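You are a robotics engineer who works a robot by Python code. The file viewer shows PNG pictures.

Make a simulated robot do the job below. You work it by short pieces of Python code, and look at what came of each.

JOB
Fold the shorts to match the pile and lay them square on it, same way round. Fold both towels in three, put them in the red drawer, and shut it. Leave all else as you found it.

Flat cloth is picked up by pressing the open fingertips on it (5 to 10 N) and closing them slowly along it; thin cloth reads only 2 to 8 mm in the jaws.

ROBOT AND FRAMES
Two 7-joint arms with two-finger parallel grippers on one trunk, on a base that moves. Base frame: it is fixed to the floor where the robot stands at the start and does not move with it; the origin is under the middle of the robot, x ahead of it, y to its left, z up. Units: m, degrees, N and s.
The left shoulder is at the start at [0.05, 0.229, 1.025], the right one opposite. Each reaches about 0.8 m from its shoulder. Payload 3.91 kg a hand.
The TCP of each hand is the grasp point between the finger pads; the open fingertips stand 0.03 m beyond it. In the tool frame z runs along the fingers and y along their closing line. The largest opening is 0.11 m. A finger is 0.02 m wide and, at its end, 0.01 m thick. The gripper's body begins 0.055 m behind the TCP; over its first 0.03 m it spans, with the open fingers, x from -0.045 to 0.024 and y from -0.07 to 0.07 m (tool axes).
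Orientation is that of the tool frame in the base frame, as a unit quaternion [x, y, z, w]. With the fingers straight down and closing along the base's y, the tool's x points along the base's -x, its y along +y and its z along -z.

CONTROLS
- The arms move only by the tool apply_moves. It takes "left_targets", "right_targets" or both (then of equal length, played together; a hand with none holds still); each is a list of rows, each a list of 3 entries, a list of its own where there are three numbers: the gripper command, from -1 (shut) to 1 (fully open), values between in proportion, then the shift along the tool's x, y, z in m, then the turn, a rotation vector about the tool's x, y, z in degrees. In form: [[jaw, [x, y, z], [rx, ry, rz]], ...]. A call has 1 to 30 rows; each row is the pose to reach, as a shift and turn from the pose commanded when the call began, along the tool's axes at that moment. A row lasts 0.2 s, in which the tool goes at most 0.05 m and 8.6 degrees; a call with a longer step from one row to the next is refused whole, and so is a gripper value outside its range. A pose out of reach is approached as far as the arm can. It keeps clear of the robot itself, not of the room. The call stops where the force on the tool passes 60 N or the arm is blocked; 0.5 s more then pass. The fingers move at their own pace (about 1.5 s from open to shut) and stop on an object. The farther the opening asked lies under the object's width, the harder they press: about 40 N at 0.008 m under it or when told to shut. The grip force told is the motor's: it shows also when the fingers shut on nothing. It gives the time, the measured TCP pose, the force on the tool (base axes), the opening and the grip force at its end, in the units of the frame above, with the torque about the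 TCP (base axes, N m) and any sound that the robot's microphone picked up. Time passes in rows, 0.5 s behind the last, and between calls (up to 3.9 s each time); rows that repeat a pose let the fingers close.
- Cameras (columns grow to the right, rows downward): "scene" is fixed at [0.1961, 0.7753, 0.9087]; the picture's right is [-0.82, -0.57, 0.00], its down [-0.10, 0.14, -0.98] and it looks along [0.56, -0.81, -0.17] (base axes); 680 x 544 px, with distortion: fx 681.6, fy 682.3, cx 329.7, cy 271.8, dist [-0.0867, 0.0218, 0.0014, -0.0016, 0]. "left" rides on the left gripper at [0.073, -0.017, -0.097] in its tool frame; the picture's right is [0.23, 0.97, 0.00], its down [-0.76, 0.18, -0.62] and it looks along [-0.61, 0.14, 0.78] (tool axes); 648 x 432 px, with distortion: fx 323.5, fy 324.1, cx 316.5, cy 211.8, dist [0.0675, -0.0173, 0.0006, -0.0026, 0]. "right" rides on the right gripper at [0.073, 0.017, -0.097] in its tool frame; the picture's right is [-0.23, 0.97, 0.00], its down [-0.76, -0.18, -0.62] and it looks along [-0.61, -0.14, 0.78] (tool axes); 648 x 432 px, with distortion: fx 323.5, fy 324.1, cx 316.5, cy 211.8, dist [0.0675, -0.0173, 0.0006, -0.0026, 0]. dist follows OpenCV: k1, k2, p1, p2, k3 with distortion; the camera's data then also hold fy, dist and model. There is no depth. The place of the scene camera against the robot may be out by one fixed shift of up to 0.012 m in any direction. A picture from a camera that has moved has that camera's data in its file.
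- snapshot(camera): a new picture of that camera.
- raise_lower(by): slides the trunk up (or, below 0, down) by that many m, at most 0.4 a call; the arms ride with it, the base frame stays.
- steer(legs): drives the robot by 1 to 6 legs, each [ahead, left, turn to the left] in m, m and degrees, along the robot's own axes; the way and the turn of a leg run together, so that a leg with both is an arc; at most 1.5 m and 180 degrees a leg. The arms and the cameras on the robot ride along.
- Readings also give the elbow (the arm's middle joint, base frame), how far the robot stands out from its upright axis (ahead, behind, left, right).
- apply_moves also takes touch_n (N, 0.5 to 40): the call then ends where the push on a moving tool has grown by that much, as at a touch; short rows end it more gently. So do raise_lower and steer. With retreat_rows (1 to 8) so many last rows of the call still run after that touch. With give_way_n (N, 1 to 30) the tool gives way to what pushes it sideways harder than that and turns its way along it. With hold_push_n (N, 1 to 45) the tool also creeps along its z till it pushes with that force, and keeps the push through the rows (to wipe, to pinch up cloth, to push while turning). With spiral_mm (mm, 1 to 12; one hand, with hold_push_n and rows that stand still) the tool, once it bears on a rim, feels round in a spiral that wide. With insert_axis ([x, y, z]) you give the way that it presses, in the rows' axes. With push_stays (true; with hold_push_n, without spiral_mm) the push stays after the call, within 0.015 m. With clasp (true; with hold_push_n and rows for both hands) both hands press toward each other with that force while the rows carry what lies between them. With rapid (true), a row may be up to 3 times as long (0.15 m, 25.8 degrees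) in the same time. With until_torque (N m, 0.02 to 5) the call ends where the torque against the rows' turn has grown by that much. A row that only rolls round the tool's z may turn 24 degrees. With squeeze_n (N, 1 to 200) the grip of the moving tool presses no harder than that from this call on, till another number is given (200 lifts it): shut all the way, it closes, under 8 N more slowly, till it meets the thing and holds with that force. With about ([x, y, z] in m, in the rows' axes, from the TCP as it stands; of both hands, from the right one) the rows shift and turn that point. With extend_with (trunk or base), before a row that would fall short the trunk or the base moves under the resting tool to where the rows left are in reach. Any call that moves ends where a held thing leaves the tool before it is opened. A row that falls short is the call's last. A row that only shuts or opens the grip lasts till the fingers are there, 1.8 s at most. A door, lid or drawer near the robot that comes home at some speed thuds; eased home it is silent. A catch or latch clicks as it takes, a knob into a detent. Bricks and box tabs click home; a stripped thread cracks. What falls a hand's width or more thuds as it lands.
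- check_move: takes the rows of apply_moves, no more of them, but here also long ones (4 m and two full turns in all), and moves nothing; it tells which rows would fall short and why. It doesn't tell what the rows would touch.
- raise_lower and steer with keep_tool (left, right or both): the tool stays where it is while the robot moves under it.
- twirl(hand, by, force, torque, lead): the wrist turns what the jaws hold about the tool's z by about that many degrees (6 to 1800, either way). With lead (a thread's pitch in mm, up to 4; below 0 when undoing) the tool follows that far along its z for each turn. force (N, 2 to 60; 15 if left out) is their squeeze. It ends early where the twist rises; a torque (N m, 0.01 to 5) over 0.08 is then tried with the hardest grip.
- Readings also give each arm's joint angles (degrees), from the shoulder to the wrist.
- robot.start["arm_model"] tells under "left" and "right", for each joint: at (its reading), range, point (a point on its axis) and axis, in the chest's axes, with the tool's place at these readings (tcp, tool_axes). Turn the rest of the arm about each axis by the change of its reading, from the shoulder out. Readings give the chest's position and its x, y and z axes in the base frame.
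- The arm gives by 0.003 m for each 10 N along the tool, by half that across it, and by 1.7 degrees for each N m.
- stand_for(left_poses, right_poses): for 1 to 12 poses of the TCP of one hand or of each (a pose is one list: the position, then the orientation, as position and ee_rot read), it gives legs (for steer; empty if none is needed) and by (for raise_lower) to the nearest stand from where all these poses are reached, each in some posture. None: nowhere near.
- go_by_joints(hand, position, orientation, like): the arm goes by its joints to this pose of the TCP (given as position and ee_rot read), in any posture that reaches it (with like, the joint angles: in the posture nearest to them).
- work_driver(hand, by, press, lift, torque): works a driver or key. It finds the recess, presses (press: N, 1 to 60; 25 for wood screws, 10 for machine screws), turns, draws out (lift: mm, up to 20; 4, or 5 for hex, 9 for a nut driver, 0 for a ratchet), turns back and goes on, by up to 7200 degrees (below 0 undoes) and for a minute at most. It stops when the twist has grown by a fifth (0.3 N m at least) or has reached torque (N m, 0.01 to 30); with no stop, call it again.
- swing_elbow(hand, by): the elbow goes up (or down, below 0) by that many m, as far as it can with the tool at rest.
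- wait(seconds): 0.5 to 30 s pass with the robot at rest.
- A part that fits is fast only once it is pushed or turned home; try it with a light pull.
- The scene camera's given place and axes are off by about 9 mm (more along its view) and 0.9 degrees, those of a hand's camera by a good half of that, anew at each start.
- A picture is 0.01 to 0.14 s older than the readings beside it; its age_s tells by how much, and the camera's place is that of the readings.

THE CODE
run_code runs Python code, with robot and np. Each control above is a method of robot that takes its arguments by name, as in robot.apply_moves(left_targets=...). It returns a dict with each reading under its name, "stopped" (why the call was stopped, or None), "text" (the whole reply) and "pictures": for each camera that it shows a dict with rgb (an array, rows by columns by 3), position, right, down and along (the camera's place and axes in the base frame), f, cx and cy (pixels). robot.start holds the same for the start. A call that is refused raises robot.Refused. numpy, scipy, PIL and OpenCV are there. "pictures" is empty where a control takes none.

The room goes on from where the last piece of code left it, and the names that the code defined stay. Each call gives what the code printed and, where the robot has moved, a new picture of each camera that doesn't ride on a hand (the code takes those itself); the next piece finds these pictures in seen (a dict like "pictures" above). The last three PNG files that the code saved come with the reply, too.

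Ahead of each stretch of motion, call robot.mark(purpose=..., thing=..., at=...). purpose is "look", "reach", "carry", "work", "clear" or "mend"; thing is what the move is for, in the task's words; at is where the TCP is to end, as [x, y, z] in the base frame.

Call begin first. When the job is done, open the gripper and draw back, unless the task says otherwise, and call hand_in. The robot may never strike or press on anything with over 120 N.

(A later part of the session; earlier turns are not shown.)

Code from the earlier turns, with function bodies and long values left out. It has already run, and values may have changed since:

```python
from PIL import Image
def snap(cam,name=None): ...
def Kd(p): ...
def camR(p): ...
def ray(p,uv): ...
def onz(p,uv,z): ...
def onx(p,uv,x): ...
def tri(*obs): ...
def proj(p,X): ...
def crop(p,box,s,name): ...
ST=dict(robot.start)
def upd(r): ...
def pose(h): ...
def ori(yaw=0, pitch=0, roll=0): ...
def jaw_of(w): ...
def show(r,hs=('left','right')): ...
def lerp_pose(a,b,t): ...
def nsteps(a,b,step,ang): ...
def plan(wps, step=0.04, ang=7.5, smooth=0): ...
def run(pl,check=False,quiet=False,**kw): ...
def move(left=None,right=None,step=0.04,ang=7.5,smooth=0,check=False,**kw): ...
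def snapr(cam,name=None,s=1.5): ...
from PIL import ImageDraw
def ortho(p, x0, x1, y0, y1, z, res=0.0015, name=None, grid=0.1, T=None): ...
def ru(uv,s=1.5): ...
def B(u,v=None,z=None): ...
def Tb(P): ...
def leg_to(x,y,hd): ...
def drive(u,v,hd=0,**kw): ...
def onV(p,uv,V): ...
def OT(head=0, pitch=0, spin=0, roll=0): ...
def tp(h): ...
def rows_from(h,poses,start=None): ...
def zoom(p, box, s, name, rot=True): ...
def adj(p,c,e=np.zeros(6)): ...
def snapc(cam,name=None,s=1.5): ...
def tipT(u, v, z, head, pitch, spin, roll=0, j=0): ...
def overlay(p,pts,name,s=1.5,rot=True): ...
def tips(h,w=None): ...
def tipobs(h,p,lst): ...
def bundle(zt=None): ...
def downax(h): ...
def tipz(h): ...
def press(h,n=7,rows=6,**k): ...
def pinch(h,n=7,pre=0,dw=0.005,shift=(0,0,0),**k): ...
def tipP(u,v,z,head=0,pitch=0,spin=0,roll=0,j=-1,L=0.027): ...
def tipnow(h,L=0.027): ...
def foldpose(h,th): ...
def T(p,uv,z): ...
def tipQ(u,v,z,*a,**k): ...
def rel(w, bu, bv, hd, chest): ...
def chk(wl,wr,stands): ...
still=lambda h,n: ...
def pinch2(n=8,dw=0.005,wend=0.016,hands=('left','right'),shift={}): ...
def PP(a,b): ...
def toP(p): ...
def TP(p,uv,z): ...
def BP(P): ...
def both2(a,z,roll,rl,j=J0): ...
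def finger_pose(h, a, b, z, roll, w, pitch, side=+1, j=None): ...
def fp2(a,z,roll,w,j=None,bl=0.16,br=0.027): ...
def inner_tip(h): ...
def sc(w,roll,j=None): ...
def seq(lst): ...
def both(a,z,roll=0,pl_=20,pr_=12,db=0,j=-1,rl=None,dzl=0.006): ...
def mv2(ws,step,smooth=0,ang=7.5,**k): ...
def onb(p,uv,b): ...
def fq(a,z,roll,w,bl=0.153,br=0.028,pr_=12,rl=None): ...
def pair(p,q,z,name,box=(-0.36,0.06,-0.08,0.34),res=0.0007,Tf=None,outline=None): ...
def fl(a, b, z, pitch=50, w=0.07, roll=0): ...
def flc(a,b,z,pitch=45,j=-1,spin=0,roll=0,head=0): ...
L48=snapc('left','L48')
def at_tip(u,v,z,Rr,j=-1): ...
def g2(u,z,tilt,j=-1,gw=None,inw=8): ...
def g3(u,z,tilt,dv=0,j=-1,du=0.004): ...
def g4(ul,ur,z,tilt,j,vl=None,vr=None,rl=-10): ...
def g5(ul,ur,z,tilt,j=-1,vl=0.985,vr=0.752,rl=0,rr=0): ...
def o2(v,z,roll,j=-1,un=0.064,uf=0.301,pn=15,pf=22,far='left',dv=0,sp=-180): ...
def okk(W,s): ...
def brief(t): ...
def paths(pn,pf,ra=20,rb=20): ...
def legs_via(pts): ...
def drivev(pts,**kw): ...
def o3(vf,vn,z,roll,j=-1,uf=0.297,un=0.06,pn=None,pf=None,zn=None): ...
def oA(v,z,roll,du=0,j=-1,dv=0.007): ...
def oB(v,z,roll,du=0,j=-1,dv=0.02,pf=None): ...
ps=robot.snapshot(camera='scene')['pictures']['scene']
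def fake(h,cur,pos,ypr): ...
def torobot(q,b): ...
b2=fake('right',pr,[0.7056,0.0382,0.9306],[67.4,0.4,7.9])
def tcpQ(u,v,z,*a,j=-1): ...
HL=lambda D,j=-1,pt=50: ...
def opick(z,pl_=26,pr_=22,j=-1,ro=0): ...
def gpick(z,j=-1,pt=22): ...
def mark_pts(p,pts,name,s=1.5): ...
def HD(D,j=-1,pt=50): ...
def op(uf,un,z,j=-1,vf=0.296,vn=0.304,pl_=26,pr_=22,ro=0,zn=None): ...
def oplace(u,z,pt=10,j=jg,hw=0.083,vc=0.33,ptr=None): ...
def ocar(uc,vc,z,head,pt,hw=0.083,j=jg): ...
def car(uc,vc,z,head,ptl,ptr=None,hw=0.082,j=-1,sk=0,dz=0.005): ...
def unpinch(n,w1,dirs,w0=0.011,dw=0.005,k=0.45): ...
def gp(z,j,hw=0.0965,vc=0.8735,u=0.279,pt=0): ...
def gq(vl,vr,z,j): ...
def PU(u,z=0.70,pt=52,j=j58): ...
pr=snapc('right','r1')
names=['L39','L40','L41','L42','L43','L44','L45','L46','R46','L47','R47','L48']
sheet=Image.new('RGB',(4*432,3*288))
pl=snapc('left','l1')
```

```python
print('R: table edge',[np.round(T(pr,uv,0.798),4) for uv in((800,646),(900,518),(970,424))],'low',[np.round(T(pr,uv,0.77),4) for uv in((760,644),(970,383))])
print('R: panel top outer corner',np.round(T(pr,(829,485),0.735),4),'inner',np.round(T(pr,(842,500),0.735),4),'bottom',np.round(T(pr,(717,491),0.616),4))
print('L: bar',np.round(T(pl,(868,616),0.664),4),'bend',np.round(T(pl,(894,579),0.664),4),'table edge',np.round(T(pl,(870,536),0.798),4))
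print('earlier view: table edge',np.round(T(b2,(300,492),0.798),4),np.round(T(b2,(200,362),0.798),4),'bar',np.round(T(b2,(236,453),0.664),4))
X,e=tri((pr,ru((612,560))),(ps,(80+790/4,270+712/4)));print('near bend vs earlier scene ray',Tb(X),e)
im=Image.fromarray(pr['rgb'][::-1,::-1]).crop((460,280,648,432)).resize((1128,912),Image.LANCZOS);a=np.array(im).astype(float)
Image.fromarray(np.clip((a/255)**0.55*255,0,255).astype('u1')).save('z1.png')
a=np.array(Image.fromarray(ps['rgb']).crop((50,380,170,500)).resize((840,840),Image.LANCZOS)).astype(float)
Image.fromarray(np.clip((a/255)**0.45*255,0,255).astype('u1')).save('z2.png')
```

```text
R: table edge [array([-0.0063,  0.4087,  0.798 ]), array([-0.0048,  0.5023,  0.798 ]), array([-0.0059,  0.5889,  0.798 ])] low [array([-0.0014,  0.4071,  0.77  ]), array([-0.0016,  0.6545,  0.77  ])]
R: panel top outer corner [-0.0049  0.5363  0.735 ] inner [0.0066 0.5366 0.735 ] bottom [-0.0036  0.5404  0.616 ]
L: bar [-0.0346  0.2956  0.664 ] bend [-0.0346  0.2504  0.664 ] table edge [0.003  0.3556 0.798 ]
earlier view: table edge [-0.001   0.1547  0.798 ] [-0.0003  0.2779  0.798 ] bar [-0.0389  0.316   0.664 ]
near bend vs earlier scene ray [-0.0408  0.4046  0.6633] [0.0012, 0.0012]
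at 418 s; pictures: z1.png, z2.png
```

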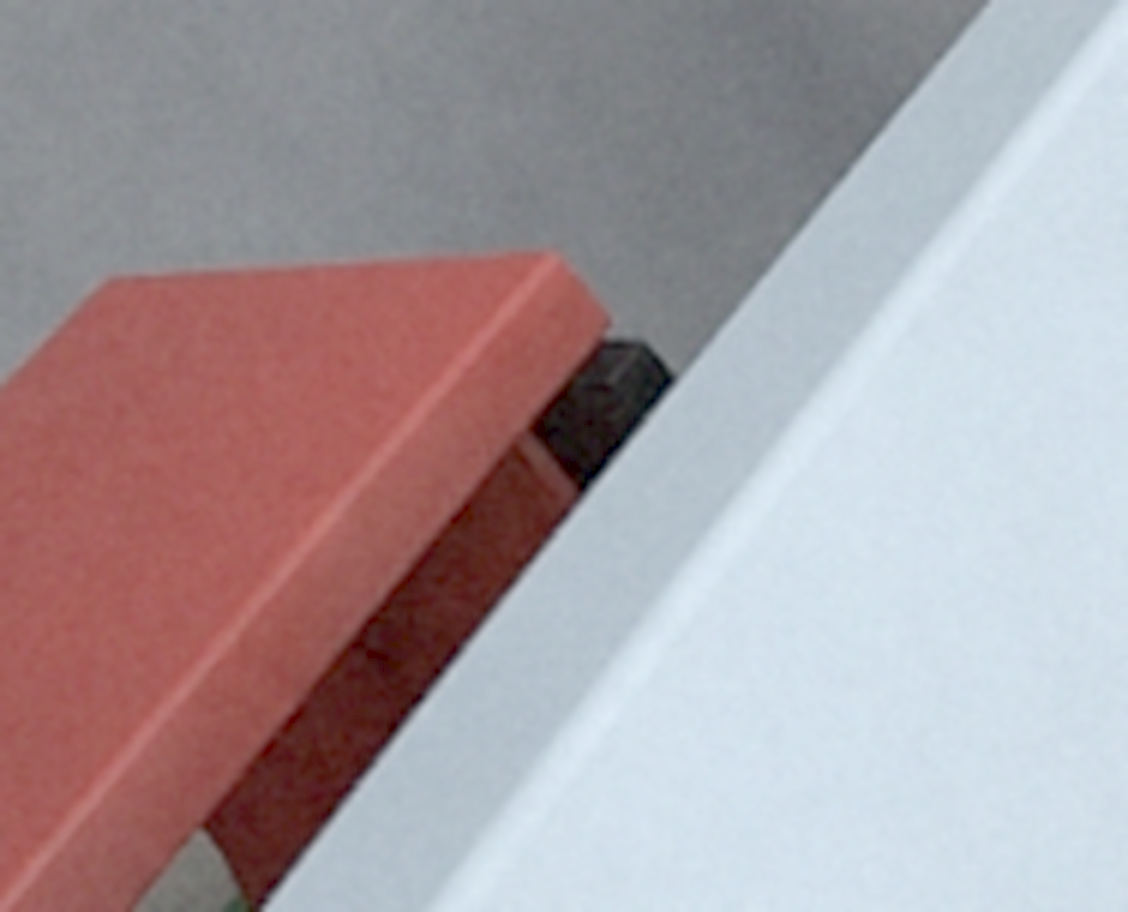

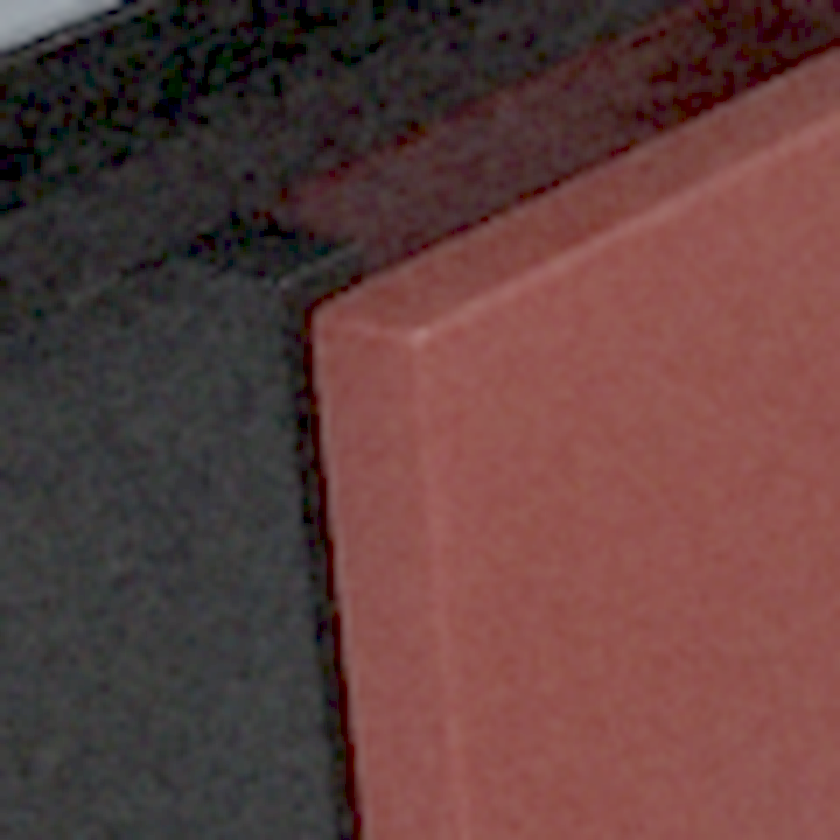

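Request:
hand_in()

```text
Handed in.
```

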